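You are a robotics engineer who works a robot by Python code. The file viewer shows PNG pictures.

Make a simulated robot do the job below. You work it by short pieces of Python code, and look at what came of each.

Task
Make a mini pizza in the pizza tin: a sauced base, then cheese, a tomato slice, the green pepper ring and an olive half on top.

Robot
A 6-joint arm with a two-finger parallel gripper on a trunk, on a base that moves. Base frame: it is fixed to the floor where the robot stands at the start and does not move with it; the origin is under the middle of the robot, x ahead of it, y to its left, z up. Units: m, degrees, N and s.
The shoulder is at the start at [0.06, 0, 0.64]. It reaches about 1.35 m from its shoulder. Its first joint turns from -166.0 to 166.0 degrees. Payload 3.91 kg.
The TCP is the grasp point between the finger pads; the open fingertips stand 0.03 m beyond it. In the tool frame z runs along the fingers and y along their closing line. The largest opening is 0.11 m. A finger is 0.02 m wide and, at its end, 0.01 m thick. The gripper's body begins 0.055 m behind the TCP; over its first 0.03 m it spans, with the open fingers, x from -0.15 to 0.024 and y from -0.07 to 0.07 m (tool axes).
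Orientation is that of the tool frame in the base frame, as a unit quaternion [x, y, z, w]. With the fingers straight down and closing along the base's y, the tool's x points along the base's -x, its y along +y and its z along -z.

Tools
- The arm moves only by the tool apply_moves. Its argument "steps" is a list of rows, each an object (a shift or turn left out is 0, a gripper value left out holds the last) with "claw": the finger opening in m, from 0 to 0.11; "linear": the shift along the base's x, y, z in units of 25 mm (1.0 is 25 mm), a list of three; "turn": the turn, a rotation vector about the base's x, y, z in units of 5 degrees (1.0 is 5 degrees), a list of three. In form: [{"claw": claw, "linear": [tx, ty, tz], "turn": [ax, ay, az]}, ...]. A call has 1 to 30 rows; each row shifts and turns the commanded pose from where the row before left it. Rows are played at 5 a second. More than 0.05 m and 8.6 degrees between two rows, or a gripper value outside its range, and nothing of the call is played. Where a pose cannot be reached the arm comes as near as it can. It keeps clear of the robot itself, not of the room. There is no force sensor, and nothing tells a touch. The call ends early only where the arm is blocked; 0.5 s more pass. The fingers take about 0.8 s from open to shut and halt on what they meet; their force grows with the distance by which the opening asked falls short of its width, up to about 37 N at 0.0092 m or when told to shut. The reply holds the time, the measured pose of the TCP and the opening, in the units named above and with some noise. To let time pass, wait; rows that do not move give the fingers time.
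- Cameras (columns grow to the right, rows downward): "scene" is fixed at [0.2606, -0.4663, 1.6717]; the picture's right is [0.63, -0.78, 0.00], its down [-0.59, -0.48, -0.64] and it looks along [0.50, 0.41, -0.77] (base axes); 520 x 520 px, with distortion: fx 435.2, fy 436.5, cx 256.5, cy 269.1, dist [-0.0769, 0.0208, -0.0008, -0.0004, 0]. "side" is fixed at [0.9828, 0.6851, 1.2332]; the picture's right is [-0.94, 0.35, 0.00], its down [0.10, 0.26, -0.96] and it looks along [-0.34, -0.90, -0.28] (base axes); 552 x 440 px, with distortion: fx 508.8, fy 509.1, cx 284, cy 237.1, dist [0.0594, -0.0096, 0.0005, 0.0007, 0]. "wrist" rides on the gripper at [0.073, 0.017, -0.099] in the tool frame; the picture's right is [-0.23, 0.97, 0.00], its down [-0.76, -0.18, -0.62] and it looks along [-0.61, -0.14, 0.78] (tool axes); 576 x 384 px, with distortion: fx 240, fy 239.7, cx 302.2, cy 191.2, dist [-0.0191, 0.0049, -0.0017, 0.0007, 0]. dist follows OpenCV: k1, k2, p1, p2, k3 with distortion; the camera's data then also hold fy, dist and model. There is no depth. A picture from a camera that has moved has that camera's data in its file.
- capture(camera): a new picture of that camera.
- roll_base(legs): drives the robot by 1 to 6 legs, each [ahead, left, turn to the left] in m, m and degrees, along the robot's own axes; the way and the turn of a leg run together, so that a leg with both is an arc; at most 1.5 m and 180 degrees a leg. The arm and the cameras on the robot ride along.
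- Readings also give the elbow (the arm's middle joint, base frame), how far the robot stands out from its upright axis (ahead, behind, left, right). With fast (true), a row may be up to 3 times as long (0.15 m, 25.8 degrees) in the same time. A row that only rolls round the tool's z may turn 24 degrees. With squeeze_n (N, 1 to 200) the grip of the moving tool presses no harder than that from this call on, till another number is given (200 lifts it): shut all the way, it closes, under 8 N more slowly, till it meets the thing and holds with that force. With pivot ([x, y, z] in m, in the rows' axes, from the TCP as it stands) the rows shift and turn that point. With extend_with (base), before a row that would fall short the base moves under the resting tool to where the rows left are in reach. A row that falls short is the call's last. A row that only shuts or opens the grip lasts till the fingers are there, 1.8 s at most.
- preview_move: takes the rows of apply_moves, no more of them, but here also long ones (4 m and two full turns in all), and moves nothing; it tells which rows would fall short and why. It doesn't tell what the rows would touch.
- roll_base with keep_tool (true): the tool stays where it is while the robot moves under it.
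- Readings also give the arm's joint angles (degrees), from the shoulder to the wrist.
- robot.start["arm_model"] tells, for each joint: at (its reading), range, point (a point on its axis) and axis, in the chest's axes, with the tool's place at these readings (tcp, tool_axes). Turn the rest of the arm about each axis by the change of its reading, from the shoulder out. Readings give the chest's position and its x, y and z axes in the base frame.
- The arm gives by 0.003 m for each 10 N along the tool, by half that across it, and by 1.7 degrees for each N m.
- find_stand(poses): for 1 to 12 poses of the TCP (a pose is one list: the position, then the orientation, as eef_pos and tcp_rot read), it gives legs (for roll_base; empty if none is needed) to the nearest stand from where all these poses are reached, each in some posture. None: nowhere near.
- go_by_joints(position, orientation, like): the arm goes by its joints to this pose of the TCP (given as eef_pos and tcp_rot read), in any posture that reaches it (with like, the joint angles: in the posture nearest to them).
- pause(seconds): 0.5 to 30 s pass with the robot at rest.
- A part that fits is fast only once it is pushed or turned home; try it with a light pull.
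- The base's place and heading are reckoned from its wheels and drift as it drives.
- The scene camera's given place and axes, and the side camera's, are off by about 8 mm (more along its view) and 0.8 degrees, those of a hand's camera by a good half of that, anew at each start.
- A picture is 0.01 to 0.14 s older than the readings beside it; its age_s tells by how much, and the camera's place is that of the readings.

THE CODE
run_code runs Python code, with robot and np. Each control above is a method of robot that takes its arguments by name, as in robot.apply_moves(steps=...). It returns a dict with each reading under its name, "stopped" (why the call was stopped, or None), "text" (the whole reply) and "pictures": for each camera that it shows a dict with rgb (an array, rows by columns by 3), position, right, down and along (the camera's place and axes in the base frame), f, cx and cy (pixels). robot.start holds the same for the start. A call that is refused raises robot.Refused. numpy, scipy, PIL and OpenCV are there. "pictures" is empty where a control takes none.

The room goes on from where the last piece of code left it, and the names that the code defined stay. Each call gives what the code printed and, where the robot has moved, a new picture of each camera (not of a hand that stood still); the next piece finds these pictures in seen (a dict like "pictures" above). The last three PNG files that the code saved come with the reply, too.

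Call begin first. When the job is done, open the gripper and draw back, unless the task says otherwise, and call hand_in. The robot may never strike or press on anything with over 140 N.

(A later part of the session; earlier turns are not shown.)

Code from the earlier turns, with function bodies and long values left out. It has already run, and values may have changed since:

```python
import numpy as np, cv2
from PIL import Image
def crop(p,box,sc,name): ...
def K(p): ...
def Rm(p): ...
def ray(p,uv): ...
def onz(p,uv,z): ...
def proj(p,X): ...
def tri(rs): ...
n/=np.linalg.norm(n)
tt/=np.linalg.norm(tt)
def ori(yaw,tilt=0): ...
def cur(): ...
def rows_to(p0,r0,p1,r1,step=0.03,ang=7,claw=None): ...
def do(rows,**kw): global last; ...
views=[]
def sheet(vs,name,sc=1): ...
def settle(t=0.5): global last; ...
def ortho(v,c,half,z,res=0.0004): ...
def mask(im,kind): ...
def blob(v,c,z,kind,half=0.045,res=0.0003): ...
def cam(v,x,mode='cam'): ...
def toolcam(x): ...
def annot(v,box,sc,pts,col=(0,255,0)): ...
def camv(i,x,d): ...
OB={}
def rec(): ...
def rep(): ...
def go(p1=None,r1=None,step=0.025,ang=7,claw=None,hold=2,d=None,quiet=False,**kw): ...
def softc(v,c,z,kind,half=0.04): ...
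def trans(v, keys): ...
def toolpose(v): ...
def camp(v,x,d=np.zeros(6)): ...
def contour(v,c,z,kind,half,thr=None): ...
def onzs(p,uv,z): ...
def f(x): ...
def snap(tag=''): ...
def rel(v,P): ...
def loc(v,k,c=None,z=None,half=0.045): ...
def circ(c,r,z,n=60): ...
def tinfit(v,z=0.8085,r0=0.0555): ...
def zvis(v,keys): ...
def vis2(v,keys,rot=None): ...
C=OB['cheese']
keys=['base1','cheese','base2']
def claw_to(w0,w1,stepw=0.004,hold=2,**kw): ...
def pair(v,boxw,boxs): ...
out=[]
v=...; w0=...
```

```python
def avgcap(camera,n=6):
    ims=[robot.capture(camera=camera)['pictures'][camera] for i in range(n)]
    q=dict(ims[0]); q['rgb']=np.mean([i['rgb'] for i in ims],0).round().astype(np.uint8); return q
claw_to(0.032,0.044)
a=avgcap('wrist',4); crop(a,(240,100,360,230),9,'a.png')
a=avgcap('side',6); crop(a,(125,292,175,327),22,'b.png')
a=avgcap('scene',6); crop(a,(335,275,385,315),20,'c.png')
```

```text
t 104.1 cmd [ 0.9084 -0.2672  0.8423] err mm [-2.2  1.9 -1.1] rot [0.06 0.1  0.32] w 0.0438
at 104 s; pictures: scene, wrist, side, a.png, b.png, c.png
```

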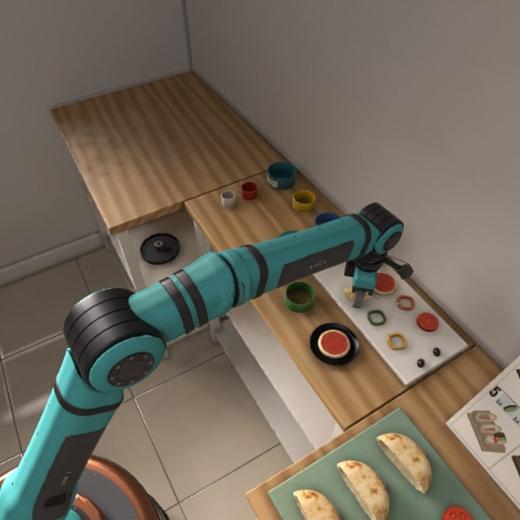

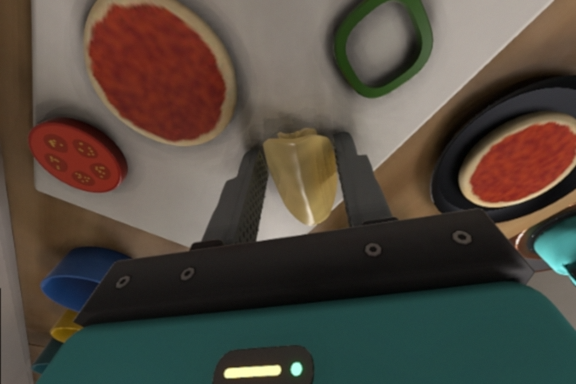

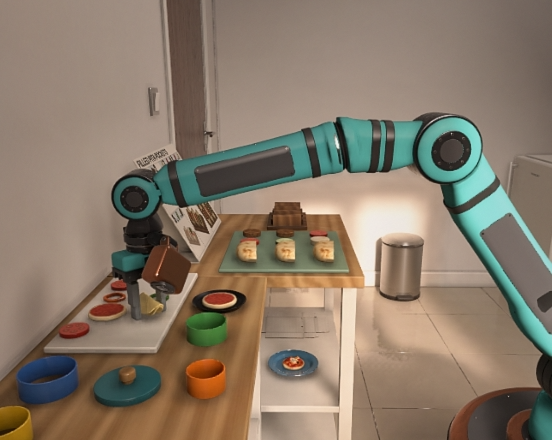

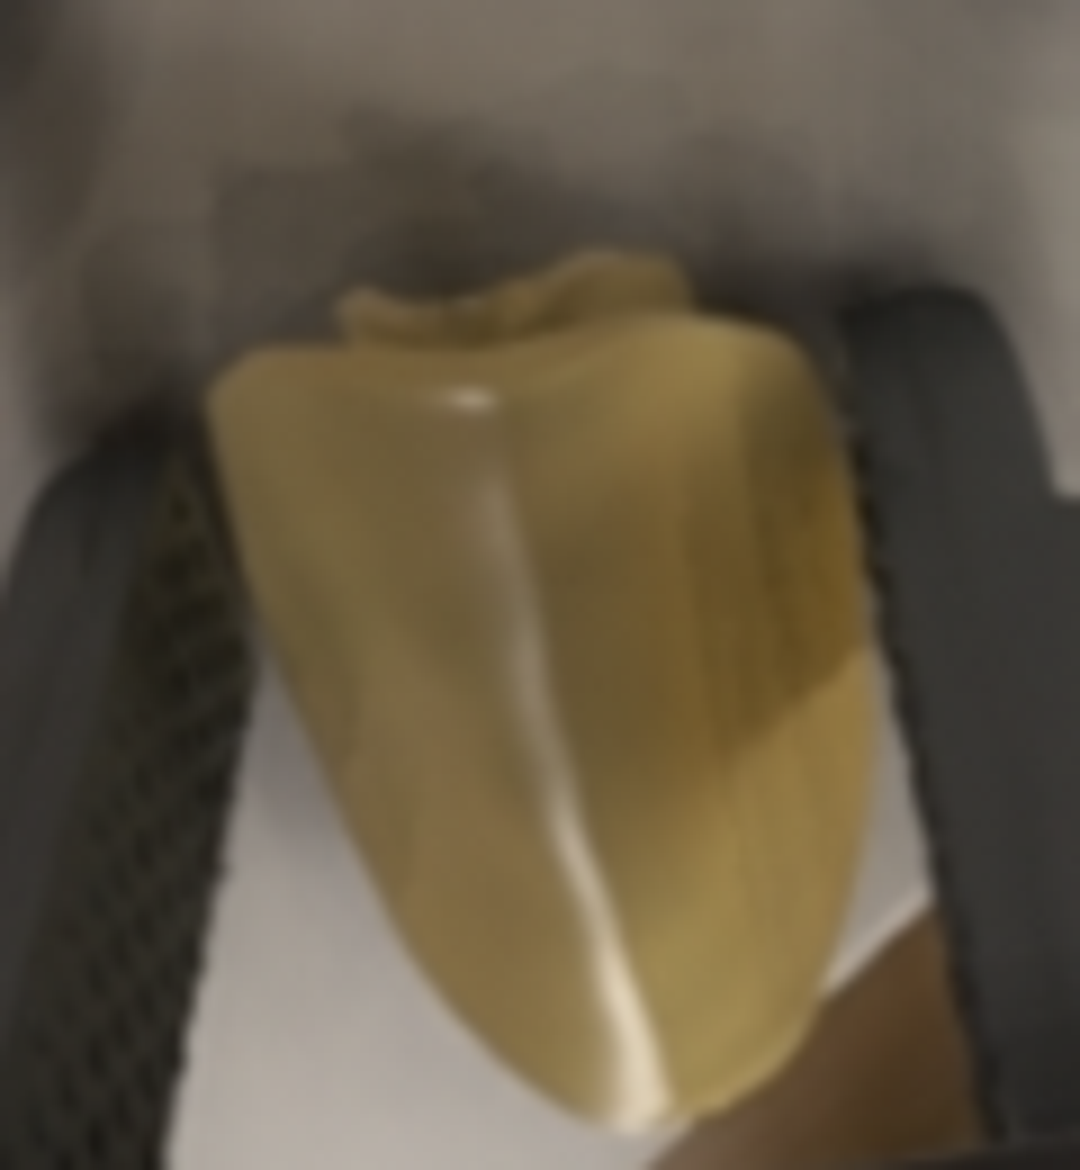

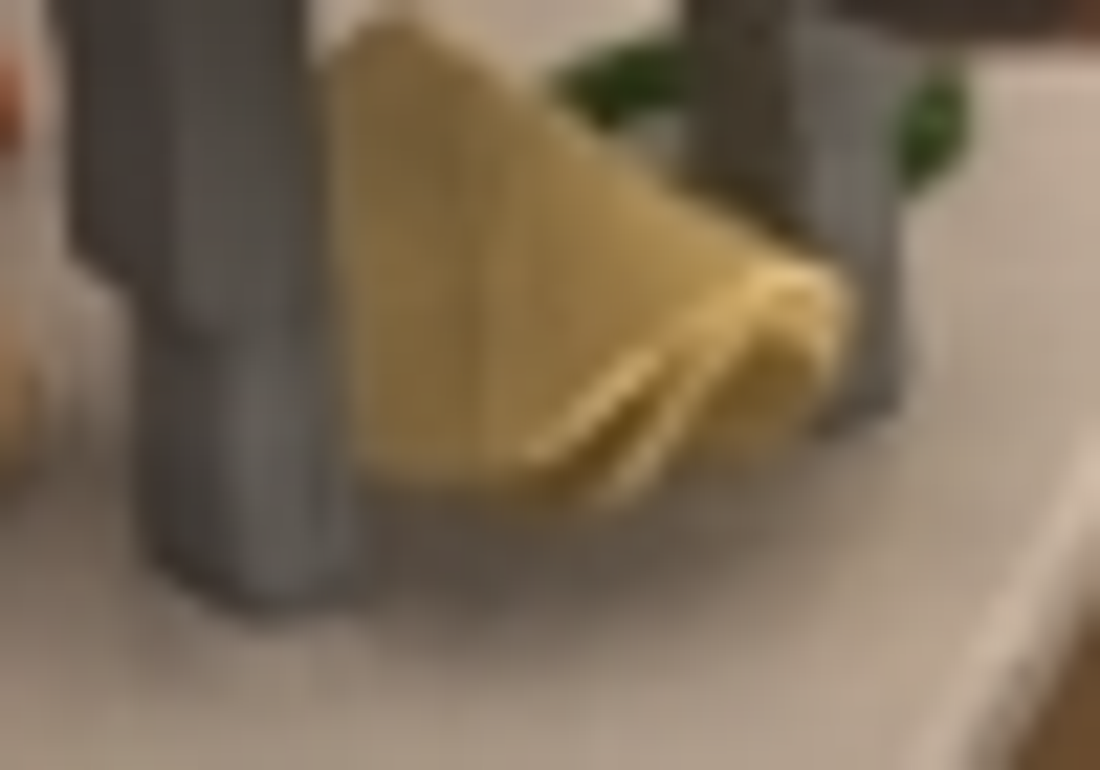

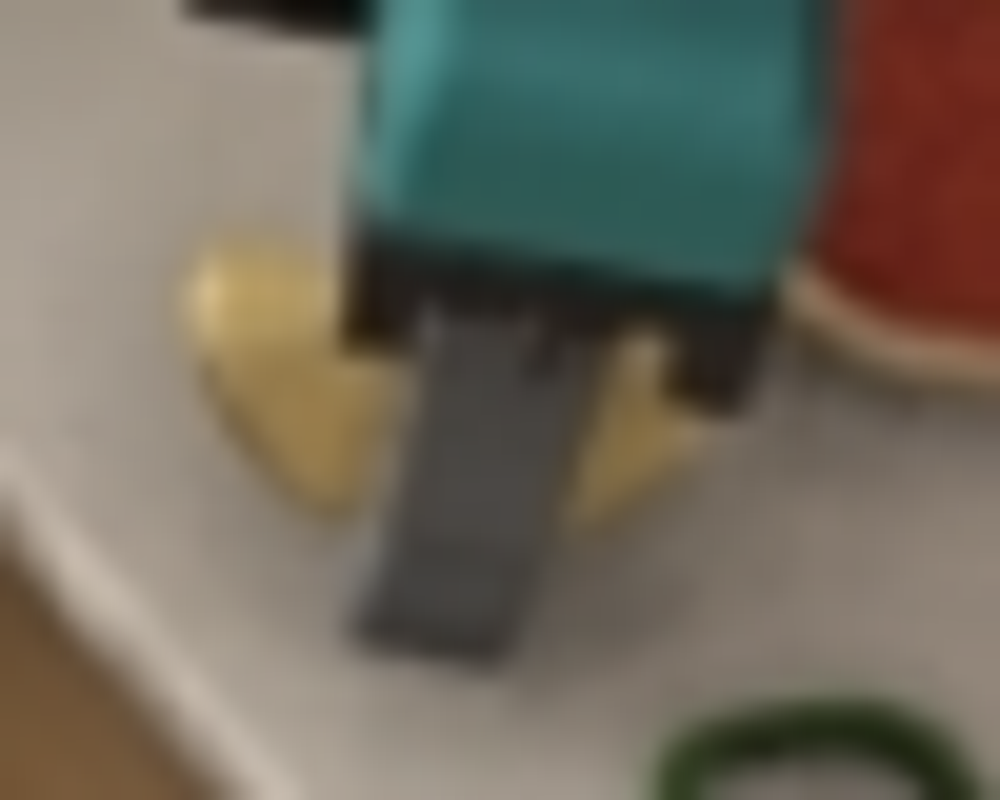

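```python
claw_to(0.044,0.076); 
out=[]
v=snap(); out.append(pair(v,(200,80,400,230),(110,280,190,340)))
settle(4.0)
v=snap(); out.append(pair(v,(200,80,400,230),(110,280,190,340)))
Image.fromarray(np.vstack(out)).save('a.png')
```

```text
t 106.7 cmd [ 0.9084 -0.2672  0.8423] err mm [-1.7  2.   0.3] rot [0.12 0.19 0.16] w 0.0758
at 111 s; pictures: scene, wrist, side, a.png
```

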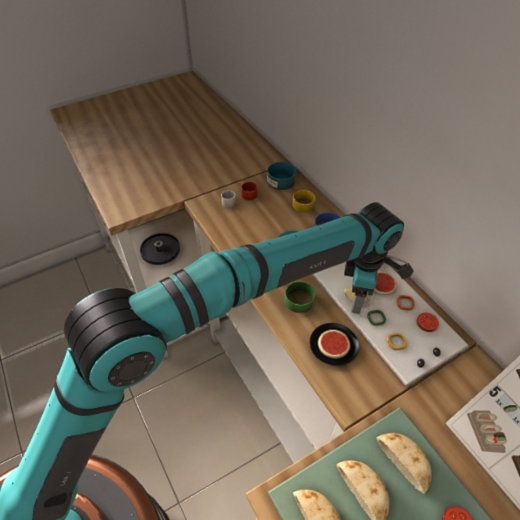

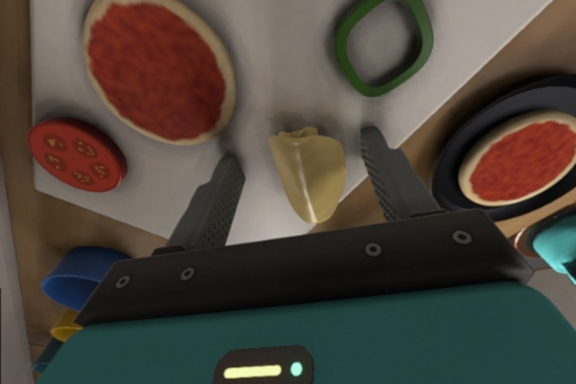

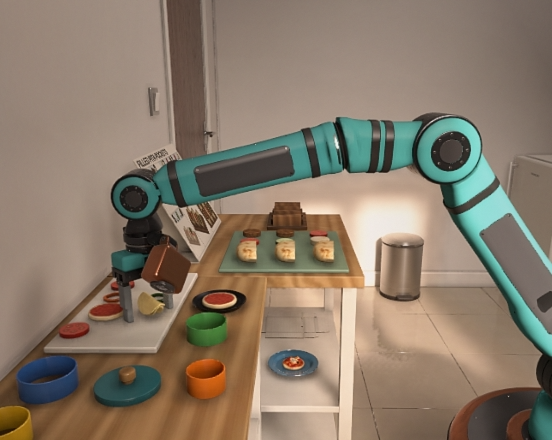

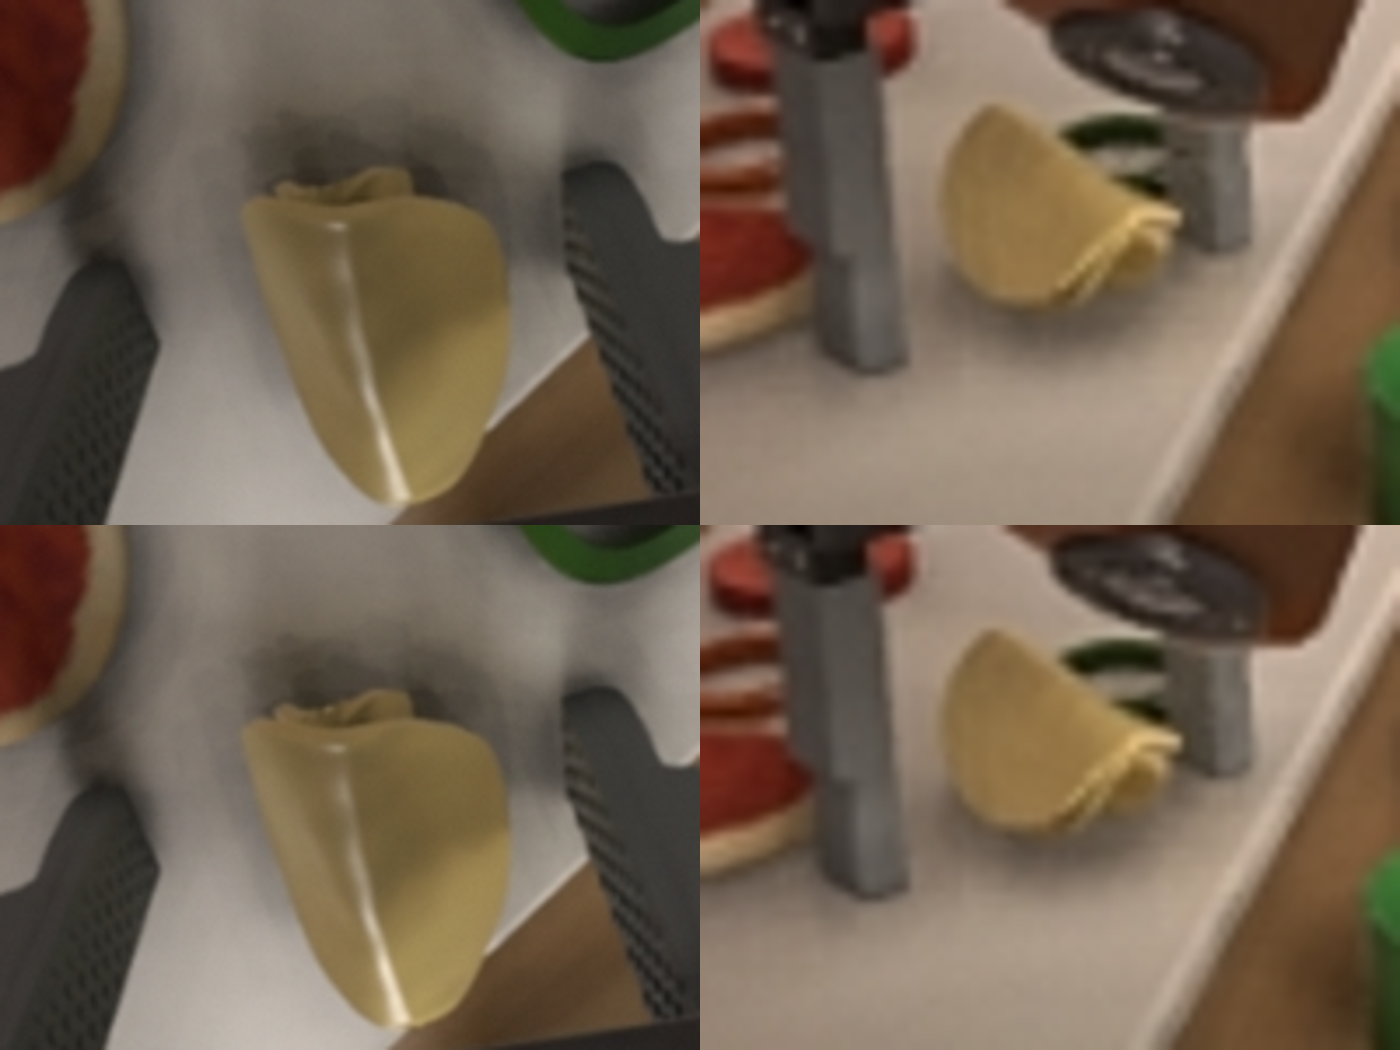

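```python
go(d=[0,0,0.045],step=0.01)
ex=ori(115).apply([1,0,0]); ey=ori(115).apply([0,1,0]); print(ex,ey)
Cc=np.array([0.907,-0.265,0.0])
# tilt so that the fingers point away from the camera side (camera gets lower)
rt=ori(115,-25); print(rt.apply([0,0,1]), rt.apply([0.073,0.017,-0.099]))
P=Cc+ex*0.055+[0,0,0.868]
for nm,pt in [('cam',[0.10,0.017,-0.099]),('cam2',[0.09,0.04,-0.13]),('tip',[0.01,0.05,0.03]),('wrist',[0.05,-0.06,-0.205]),('wrist2',[0.05,-0.06,-0.25])]:
    Q=P+rt.apply(pt); print(nm,Q,Q@n,Q@tt)
```

```text
t 112.1 cmd [ 0.9084 -0.2672  0.8873] err mm [ 0.6  2.4 -1.5] rot [0.28 0.23 0.16] w 0.0758
[ 0.4226 -0.9063  0.    ] [-0.9063 -0.4226  0.    ]
[-0.1786  0.383  -0.9063] [ 0.0302 -0.1051  0.0589]
cam [ 0.9708 -0.4421  0.9155] 1.0653800864209122 -0.053872860360608524
cam2 [ 0.9517 -0.4555  0.9478] 1.0525071873119292 -0.07335604863134597
tip [ 0.8834 -0.3327  0.8366] 0.9438437250075802 0.015676865389051612
wrist [ 1.0404 -0.4091  1.0327] 1.117920715318878 0.002418795214306549
wrist2 [ 1.0484 -0.4263  1.0734] 1.1317359946812102 -0.010650849055263029
at 112 s; pictures: scene, wrist, side
```

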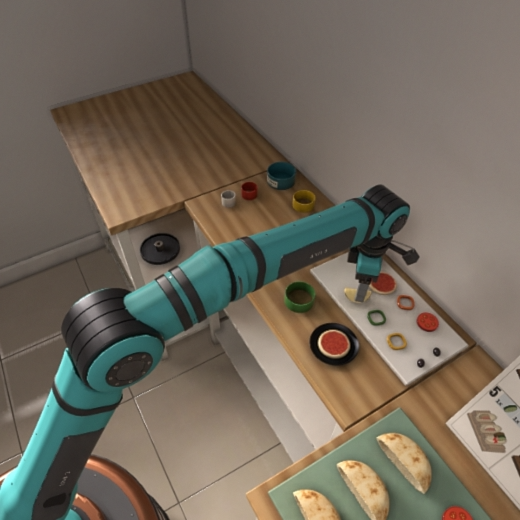

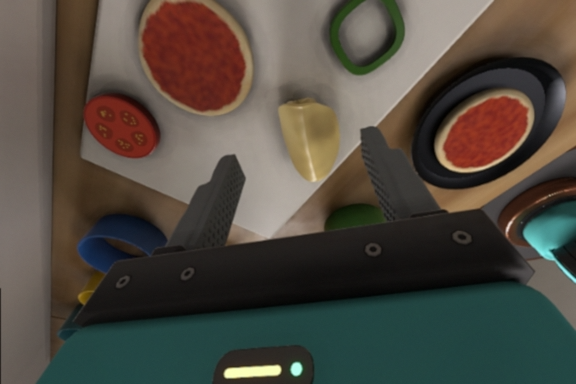

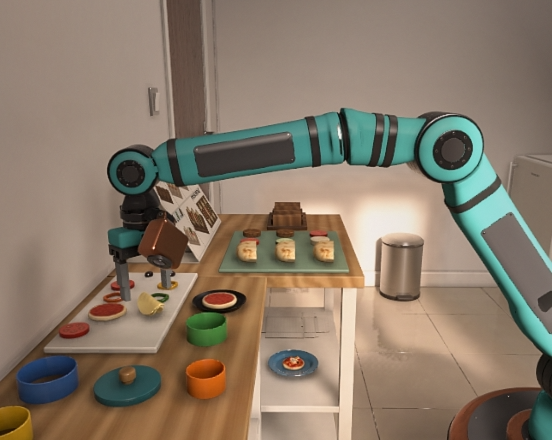

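```python
go([0.83,-0.25,0.95],step=0.025,hold=0)
go(None,ori(25),ang=8,hold=0); go(None,ori(-65),ang=8,hold=0)
ex2=ori(-65).apply([1,0,0]); rt=ori(-65,-30)
P=Cc+ex2*0.06+[0,0,0.875]
for nm,pt in [('cam',[0.10,0.017,-0.099]),('tip',[0.01,0.05,0.03]),('wrist',[0.05,0.06,-0.205]),('copper',[-0.15,0.03,-0.06]),('body',[0.024,0.07,-0.055])]:
    Q=P+rt.apply(pt); print(nm,Q,Q@n,Q@tt)
go(P+[0,0,0.04],rt,claw=0.10); go(P,step=0.01); settle()
v=snap(); a=avgcap('wrist',4); u=proj(v,[0.907,-0.265,0.825])[0]; print(u)
crop(a,(int(u[0])-50,int(u[1])-45,int(u[0])+50,int(u[1])+45),11,'a.png'); vch1=v
```

```text
t 113.7 cmd [ 0.83 -0.25  0.95] err mm [-1.   0.5 -0.5] rot [0.12 0.19 0.16] w 0.0758
t 116.7 cmd [ 0.83 -0.25  0.95] err mm [ 1.   1.9 -1.2] rot [0.   0.   0.07] w 0.0758
t 119.5 cmd [ 0.83 -0.25  0.95] err mm [-2.   2.3  0.1] rot [ 0.19 -0.12  0.16] w 0.0758
cam [ 0.8395 -0.0801  0.9107] 0.8101040738698841 0.23442913561053702
tip [ 0.9296 -0.1952  0.844 ] 0.936258281626426 0.16051079686258743
wrist [ 0.8744 -0.0531  1.0275] 0.8326094925652824 0.27233126601619223
copper [ 0.9511 -0.2885  1.002 ] 0.9904821994561742 0.08168186232268129
body [ 0.9247 -0.1373  0.9106] 0.9103216704997005 0.2125791407364279
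t 121.1 cmd [ 0.8816 -0.2106  0.915 ] err mm [-1.3  3.2 -0.6] rot [-0.23  0.03 -0.08] w 0.0996
t 122.5 cmd [ 0.8816 -0.2106  0.875 ] err mm [-2.1  1.7 -0.9] rot [-0.17  0.13 -0.09] w 0.0996
[307.7901 158.396 ]
at 123 s; pictures: scene, wrist, side, a.png
```

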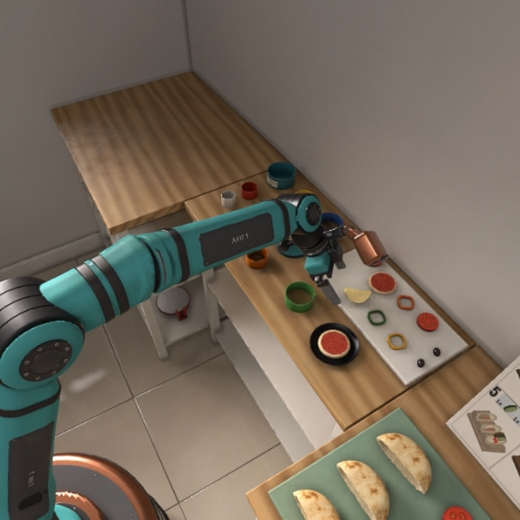

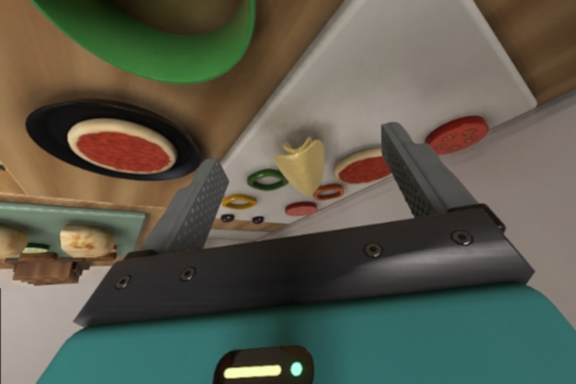

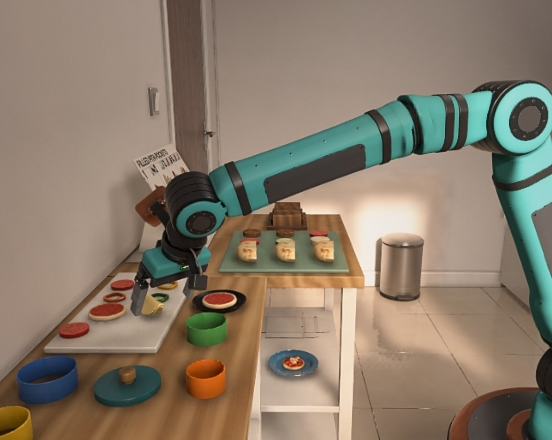

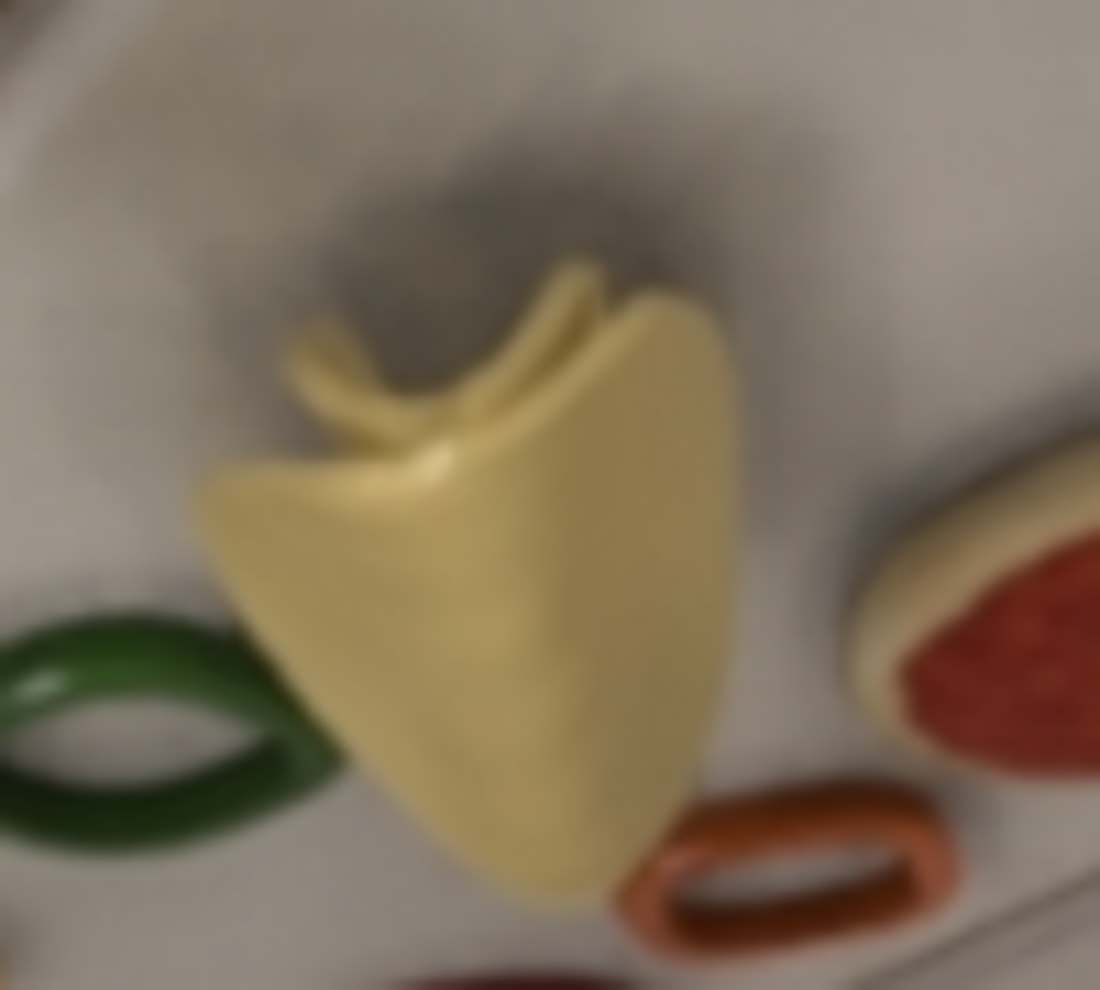

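```python
go(d=[0,0,0.03],step=0.015,hold=0)
go([0.907,-0.265,0.895],ori(-65),step=0.015,claw=0.07); settle()
v=snap(); vch2=v
a=avgcap('wrist',4); v['rgb']=a['rgb']
def grid(v,c,z,rot,half=0.04,stepg=0.01):
    g=np.arange(-half,half+1e-6,stepg); e1=rot.apply([1,0,0]); e2=rot.apply([0,1,0])
    return np.array([[c[0],c[1],z]+e1*i+e2*j for i in g for j in g])
annot(v,(230,50,370,180),8,[(proj(v,grid(v,Cc,0.812,ori(-65))),(0,0,255))]).save('a.png')
vo_=[x for x in views if x['w']>0.07 and x['w']<0.077 and abs(x['cmd'][0][2]-0.8423)<1e-4] if False else None
v0=views[-3]; print(v0['cmd'][0])
annot(v0,(230,100,370,230),8,[(proj(v0,grid(v0,Cc,0.812,ori(-65))),(0,0,255))]).save('b.png')
```

```text
t 124.2 cmd [ 0.8816 -0.2106  0.905 ] err mm [-0.8  0.5 -0.5] rot [-0.17  0.13 -0.09] w 0.0996
t 126.2 cmd [ 0.907 -0.265  0.895] err mm [-3.4 -0.1 -1.9] rot [0.22 0.13 0.07] w 0.0715
[ 0.9084 -0.2672  0.8423]
at 127 s; pictures: scene, wrist, side, a.png, b.png
```

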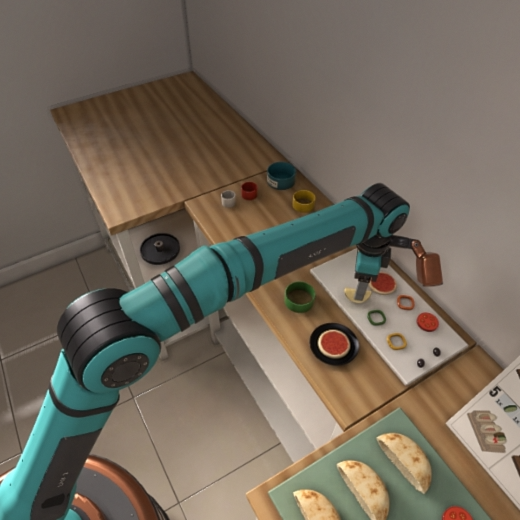

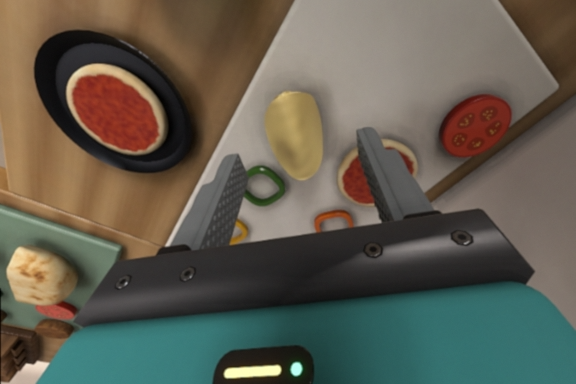

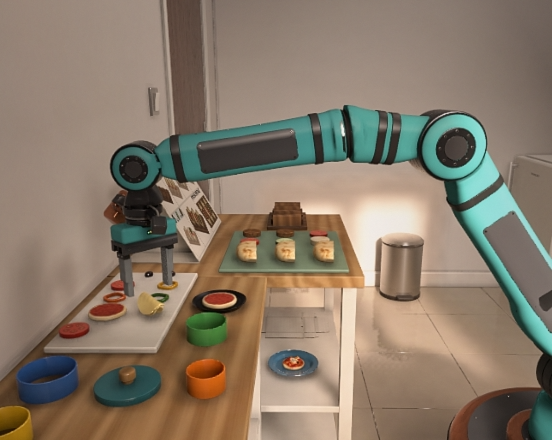

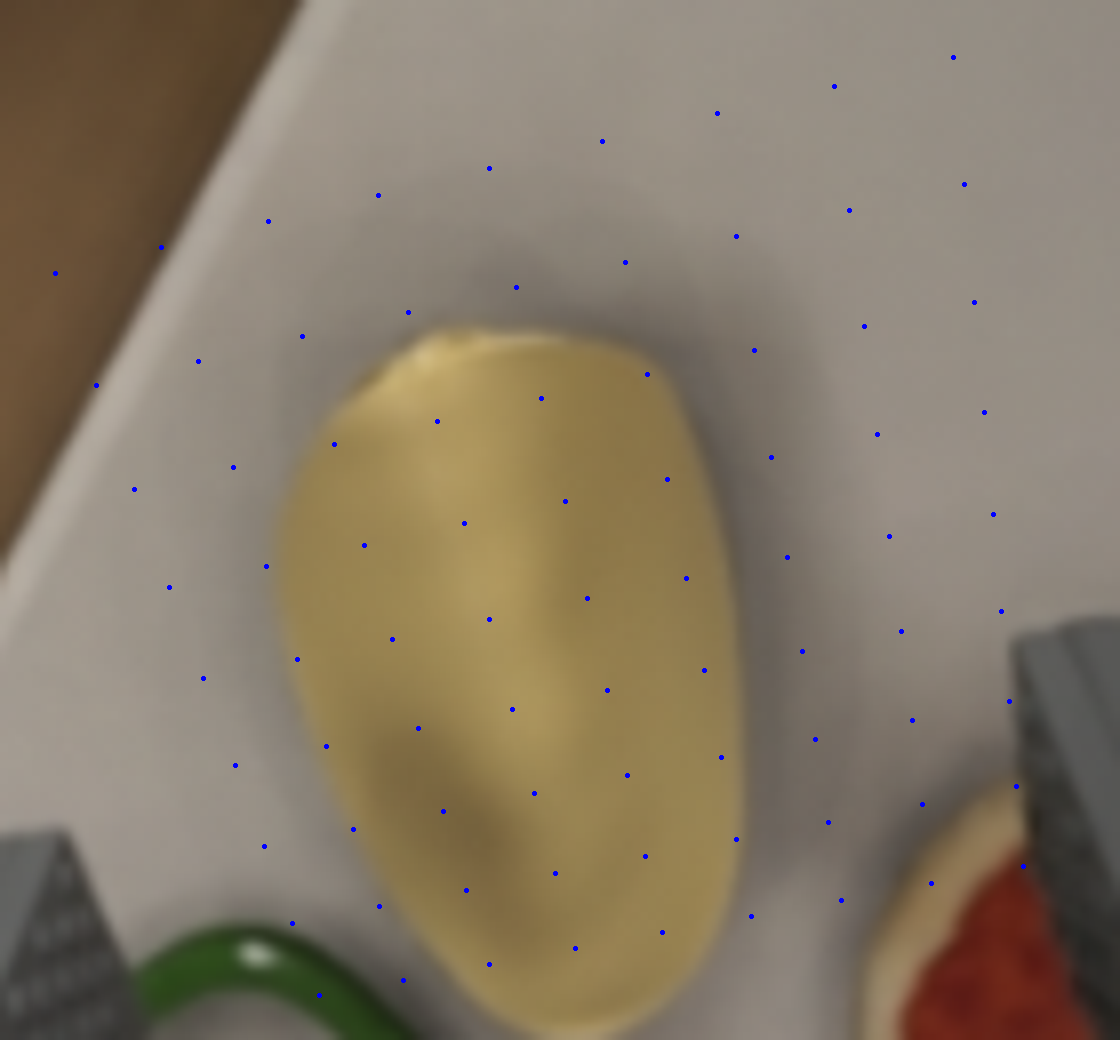

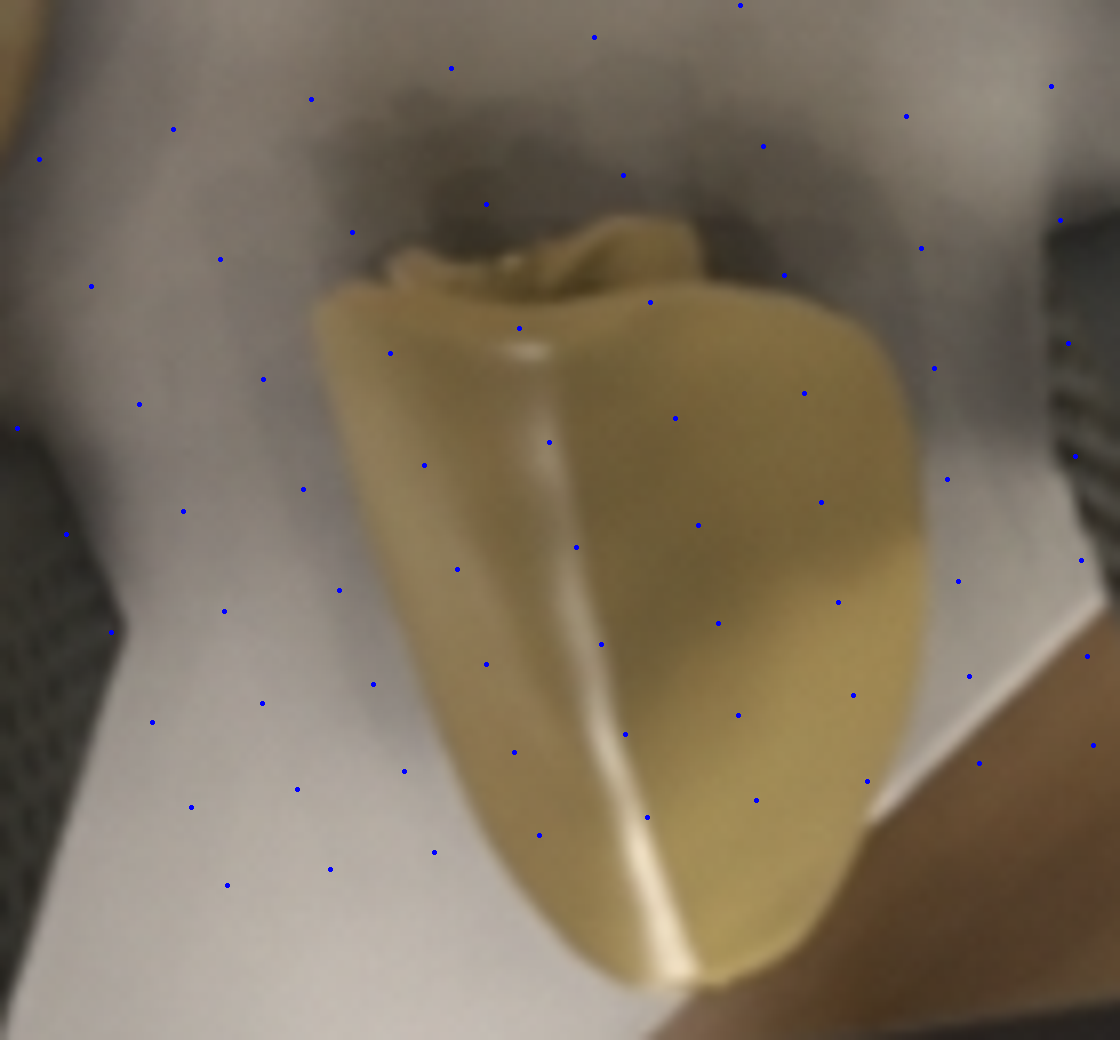

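```python
e1=ori(-65).apply([1,0,0]); e2=ori(-65).apply([0,1,0])
def L(P): P=np.array(P)-[0.907,-0.265,0.812]; return (np.array([P@e1,P@e2,P[2]])*1000).round(1)
f1=lambda u:np.array(u)/11+[257,113]-.5
f2=lambda u:np.array(u)/8+[230,50]-.5
f0=lambda u:np.array(u)/8+[230,100]-.5
for nm,u in [('inner R',(580,262)),('inner L',(320,322)),('outer R',(670,292))]:
    print(nm,L(onz(vch1,f1(u),0.812)),L(onz(vch1,f1(u),0.816)))
for nm,u in [('inner R',(400,255)),('inner L',(690,222)),('outer R',(330,290))]:
    print(nm,L(onz(v0,f0(u),0.812)),L(onz(v0,f0(u),0.816)))
X,e=tri([ray(vch1,f1((435,490))),ray(v0,f0((670,985))),ray(vch2,f2((450,335)))]);print('near ridge end',L(X),e)
X,e=tri([ray(vch1,f1((555,905))),ray(v0,f0((530,345))),ray(vch2,f2((580,1035)))]);print('far ridge end',L(X),e)
X,e=tri([ray(vch1,f1((195,490))),ray(v0,f0((925,520))),ray(vch2,f2((275,550)))]);print('left wing',L(X),e)
```

```text
inner R [12.1  4.8  0. ] [18.   5.2  4. ]
inner L [ 11.1 -15.3   0. ] [ 17.1 -14.1   4. ]
outer R [ 5.9 10.7  0. ] [12. 11.  4.]
inner R [-17.6   7.1   0. ] [-19.3   6.3   4. ]
inner L [-15.6 -14.    0. ] [-17.4 -14.1   4. ]
outer R [-16.   12.9   0. ] [-17.8  11.9   4. ]
near ridge end [33.8 -3.4 28.2] [np.float64(0.0013630012843396531), np.float64(0.0013228332013836515), np.float64(0.0009806163715241777)]
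far ridge end [-26.5  -6.6  35.6] [np.float64(0.0012877205593821415), np.float64(0.0011449413512484223), np.float64(0.0003007363923356748)]
left wing [ 10.5 -26.9   8.4] [np.float64(0.0029643505861097655), np.float64(0.0022907461543910253), np.float64(0.003685329904376048)]
at 127 s; pictures: none, as the robot has not moved
```

```python
def W(x,y,z): return np.array([0.907,-0.265,0.812])+e1*x/1000+e2*y/1000+[0,0,z/1000]
OFF=np.array([0.0015,-0.0015,0.0005])   # command minus reading, typical
def tipgo(x,y,z,**kw): return go(W(x,y,z+30)+OFF,**kw)
do([{'claw':0.06},{},{}],squeeze_n=200)
tipgo(2,-5,45,step=0.01); tipgo(2,-5,1.5,step=0.008)
out=[]
claw_to(0.06,0.031,0.003); v=snap(); out.append(pair(v,(200,80,400,230),(110,280,190,340)))
tipgo(2,-5,10,step=0.002); v=snap(); out.append(pair(v,(200,80,400,230),(110,280,190,340)))
Image.fromarray(np.vstack(out)).save('a.png')
```

```text
t 128.3 cmd [ 0.9031 -0.2668  0.8875] err mm [-3.6  0.4 -1.9] rot [0.16 0.04 0.07] w 0.0608
t 130.0 cmd [ 0.9031 -0.2668  0.844 ] err mm [-1.7  0.7  0.8] rot [0.16 0.04 0.07] w 0.0608
t 132.8 cmd [ 0.9031 -0.2668  0.844 ] err mm [-0.5  0.1  1.1] rot [-0.17  0.38  0.07] w 0.0305
t 134.3 cmd [ 0.9031 -0.2668  0.8525] err mm [-0.2  1.6 -0.1] rot [-0.17  0.38  0.07] w 0.0305
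at 134 s; pictures: scene, wrist, side, a.png
```

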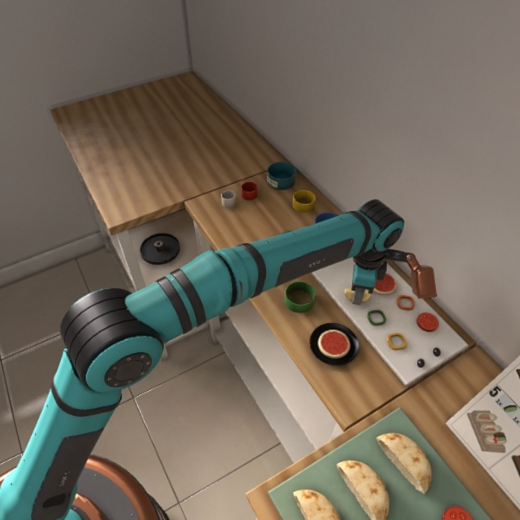

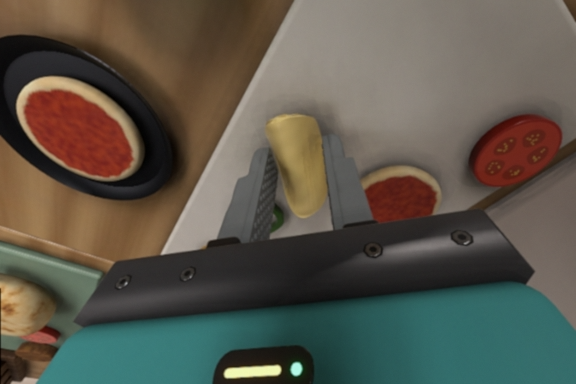

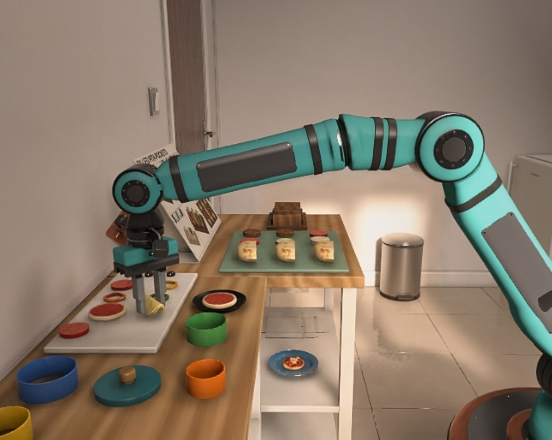

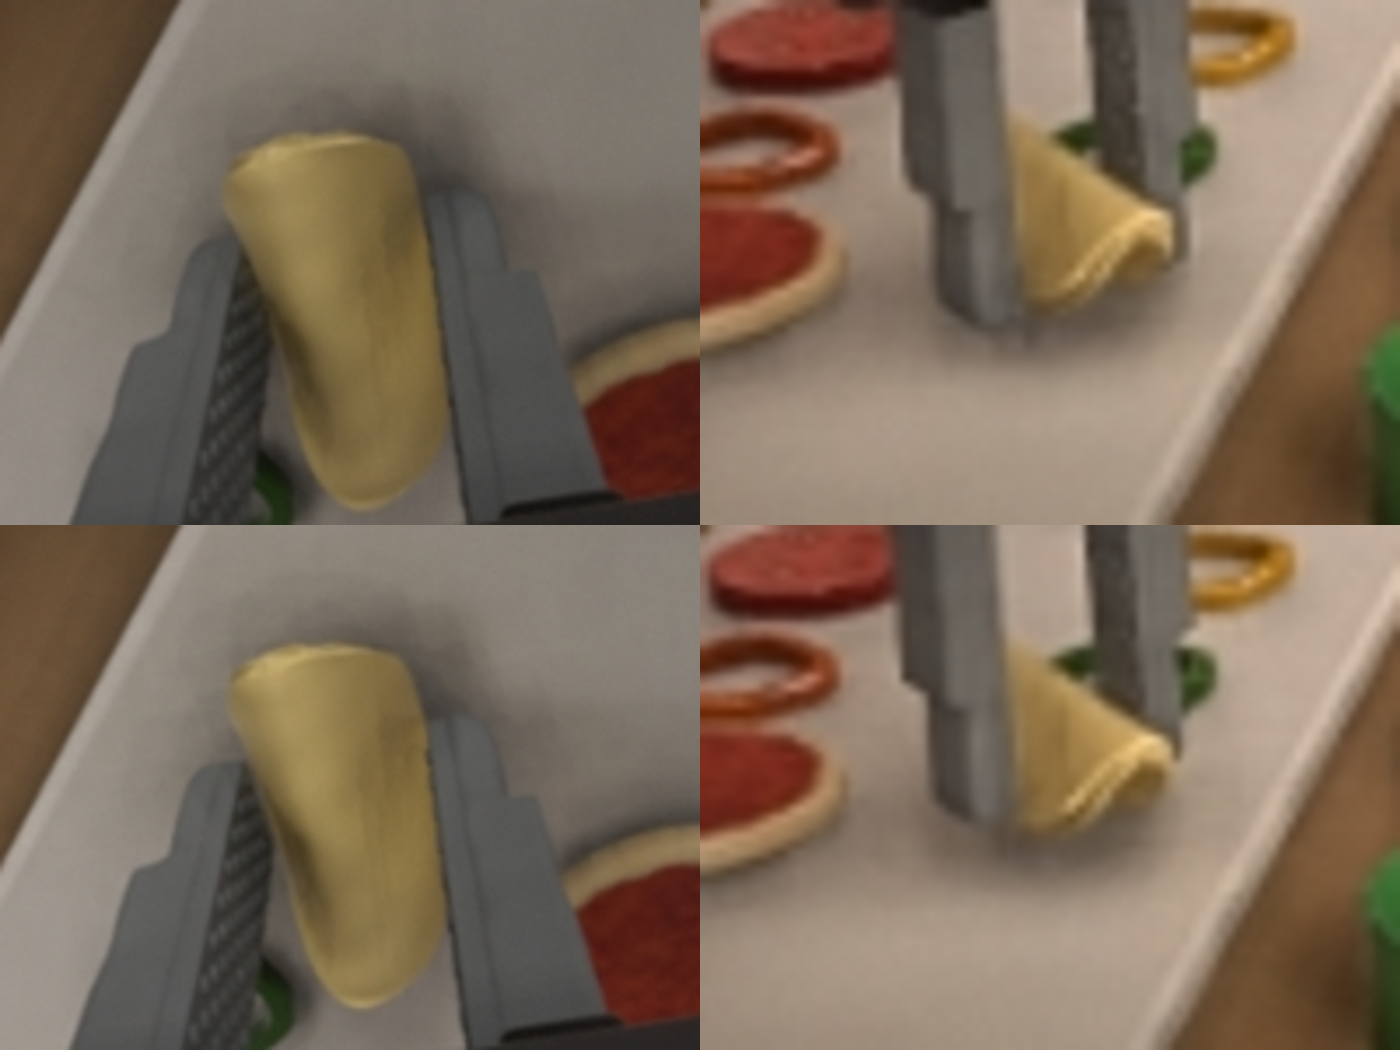

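```python
def trial(w0,w,h=10):
    tipgo(2,-5,2,step=0.003,quiet=True); out=[]
    claw_to(w0,w,0.0035); v=snap(); out.append(pair(v,(200,80,400,230),(110,280,190,340)))
    tipgo(2,-5,h,step=0.002); v=snap(); out.append(pair(v,(200,80,400,230),(110,280,190,340)))
    Image.fromarray(np.vstack(out)).save('a.png')
trial(0.031,0.024)
```

```text
t 141.4 cmd [ 0.9031 -0.2668  0.8445] err mm [-1.1  2.1 -2.2] rot [-0.39  0.25  0.16] w 0.0243
t 142.9 cmd [ 0.9031 -0.2668  0.8525] err mm [-2.8  3.   0. ] rot [-0.39  0.25  0.16] w 0.0243
at 143 s; pictures: scene, wrist, side, a.png
```

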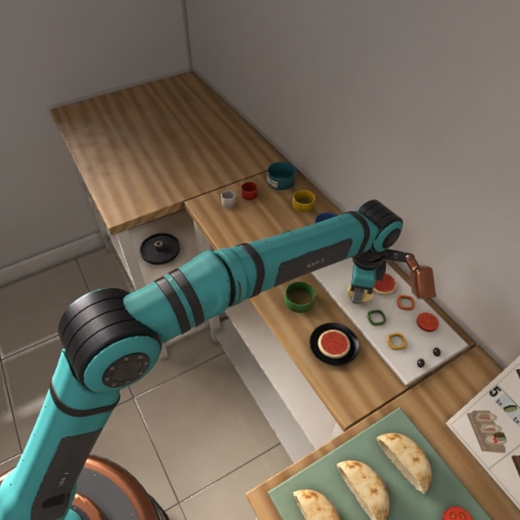

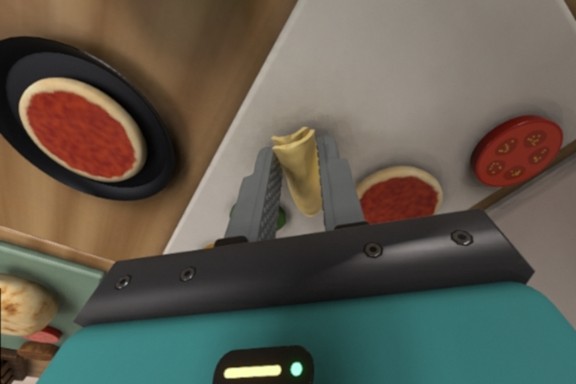

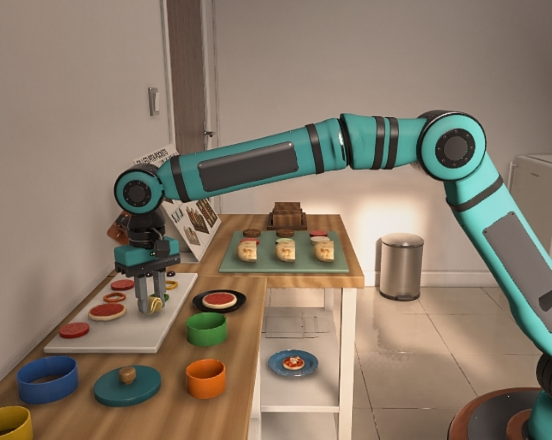

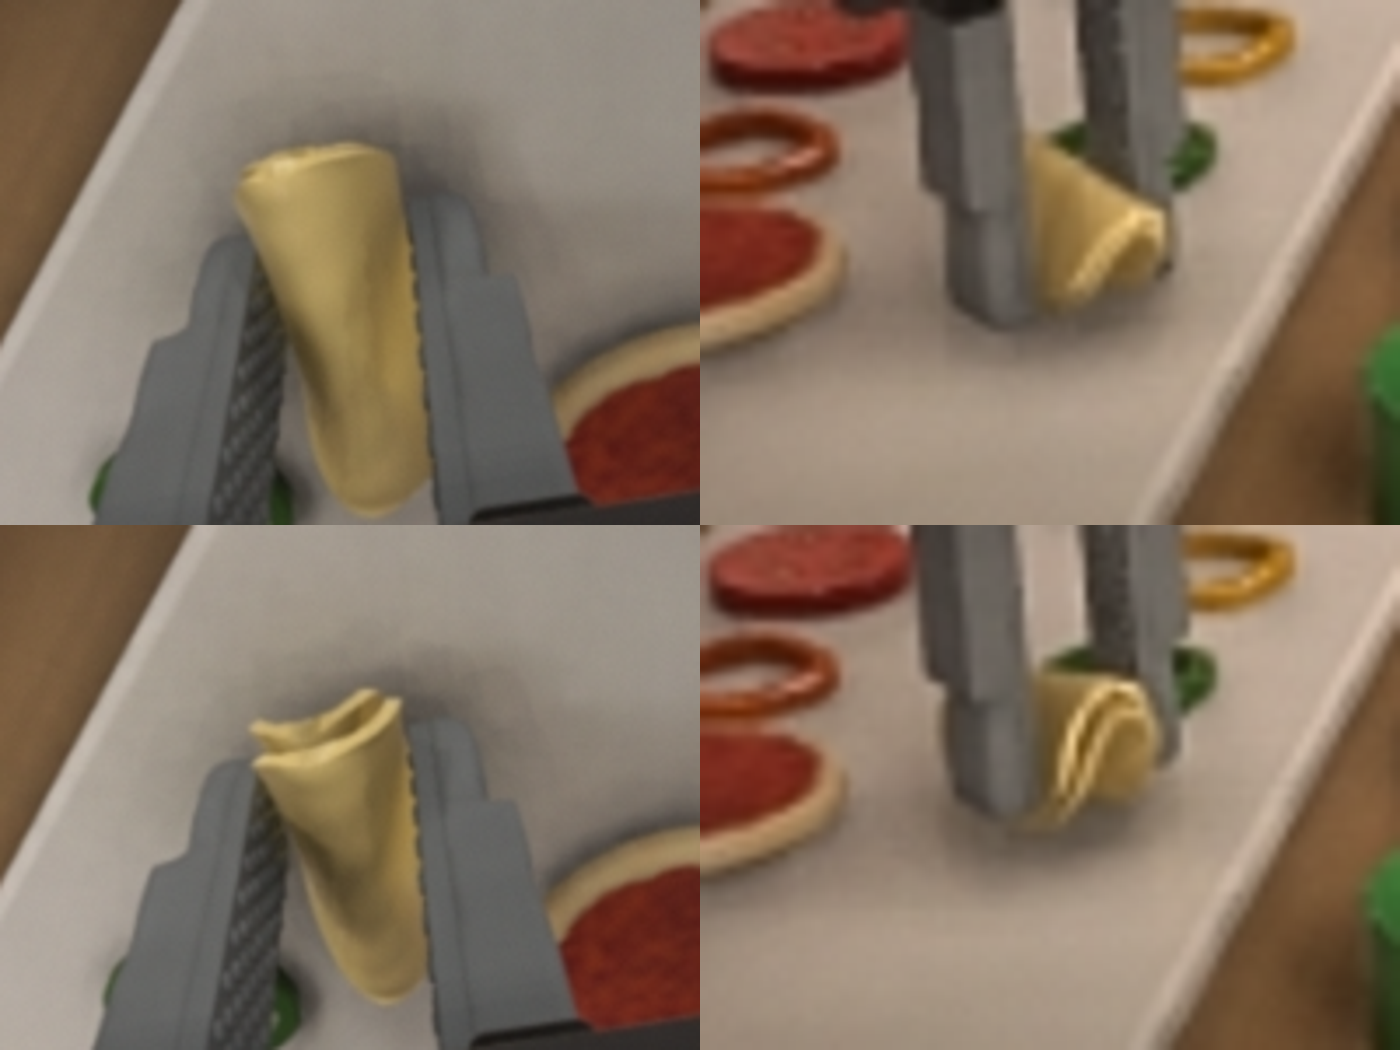

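```python
def triple(bw=(240,100,360,230),bs=(128,288,176,328),bc=(335,272,385,314),H=520):
    ims=[]
    for cam_,bx in (('wrist',bw),('side',bs),('scene',bc)):
        a=avgcap(cam_,1 if cam_=='wrist' else 2); im=Image.fromarray(a['rgb']).crop(bx); ims.append(np.array(im.resize((int(im.width*H/im.height),H),Image.LANCZOS)))
    return np.hstack(ims)
o=[triple()]
tipgo(2,-5,13,step=0.0015); o.append(triple())
Image.fromarray(np.vstack(o)).save('a.png')
```

```text
t 144.0 cmd [ 0.9031 -0.2668  0.8555] err mm [-1.6  1.3 -0.5] rot [-0.39  0.25  0.16] w 0.0243
at 144 s; pictures: scene, wrist, side, a.png
```

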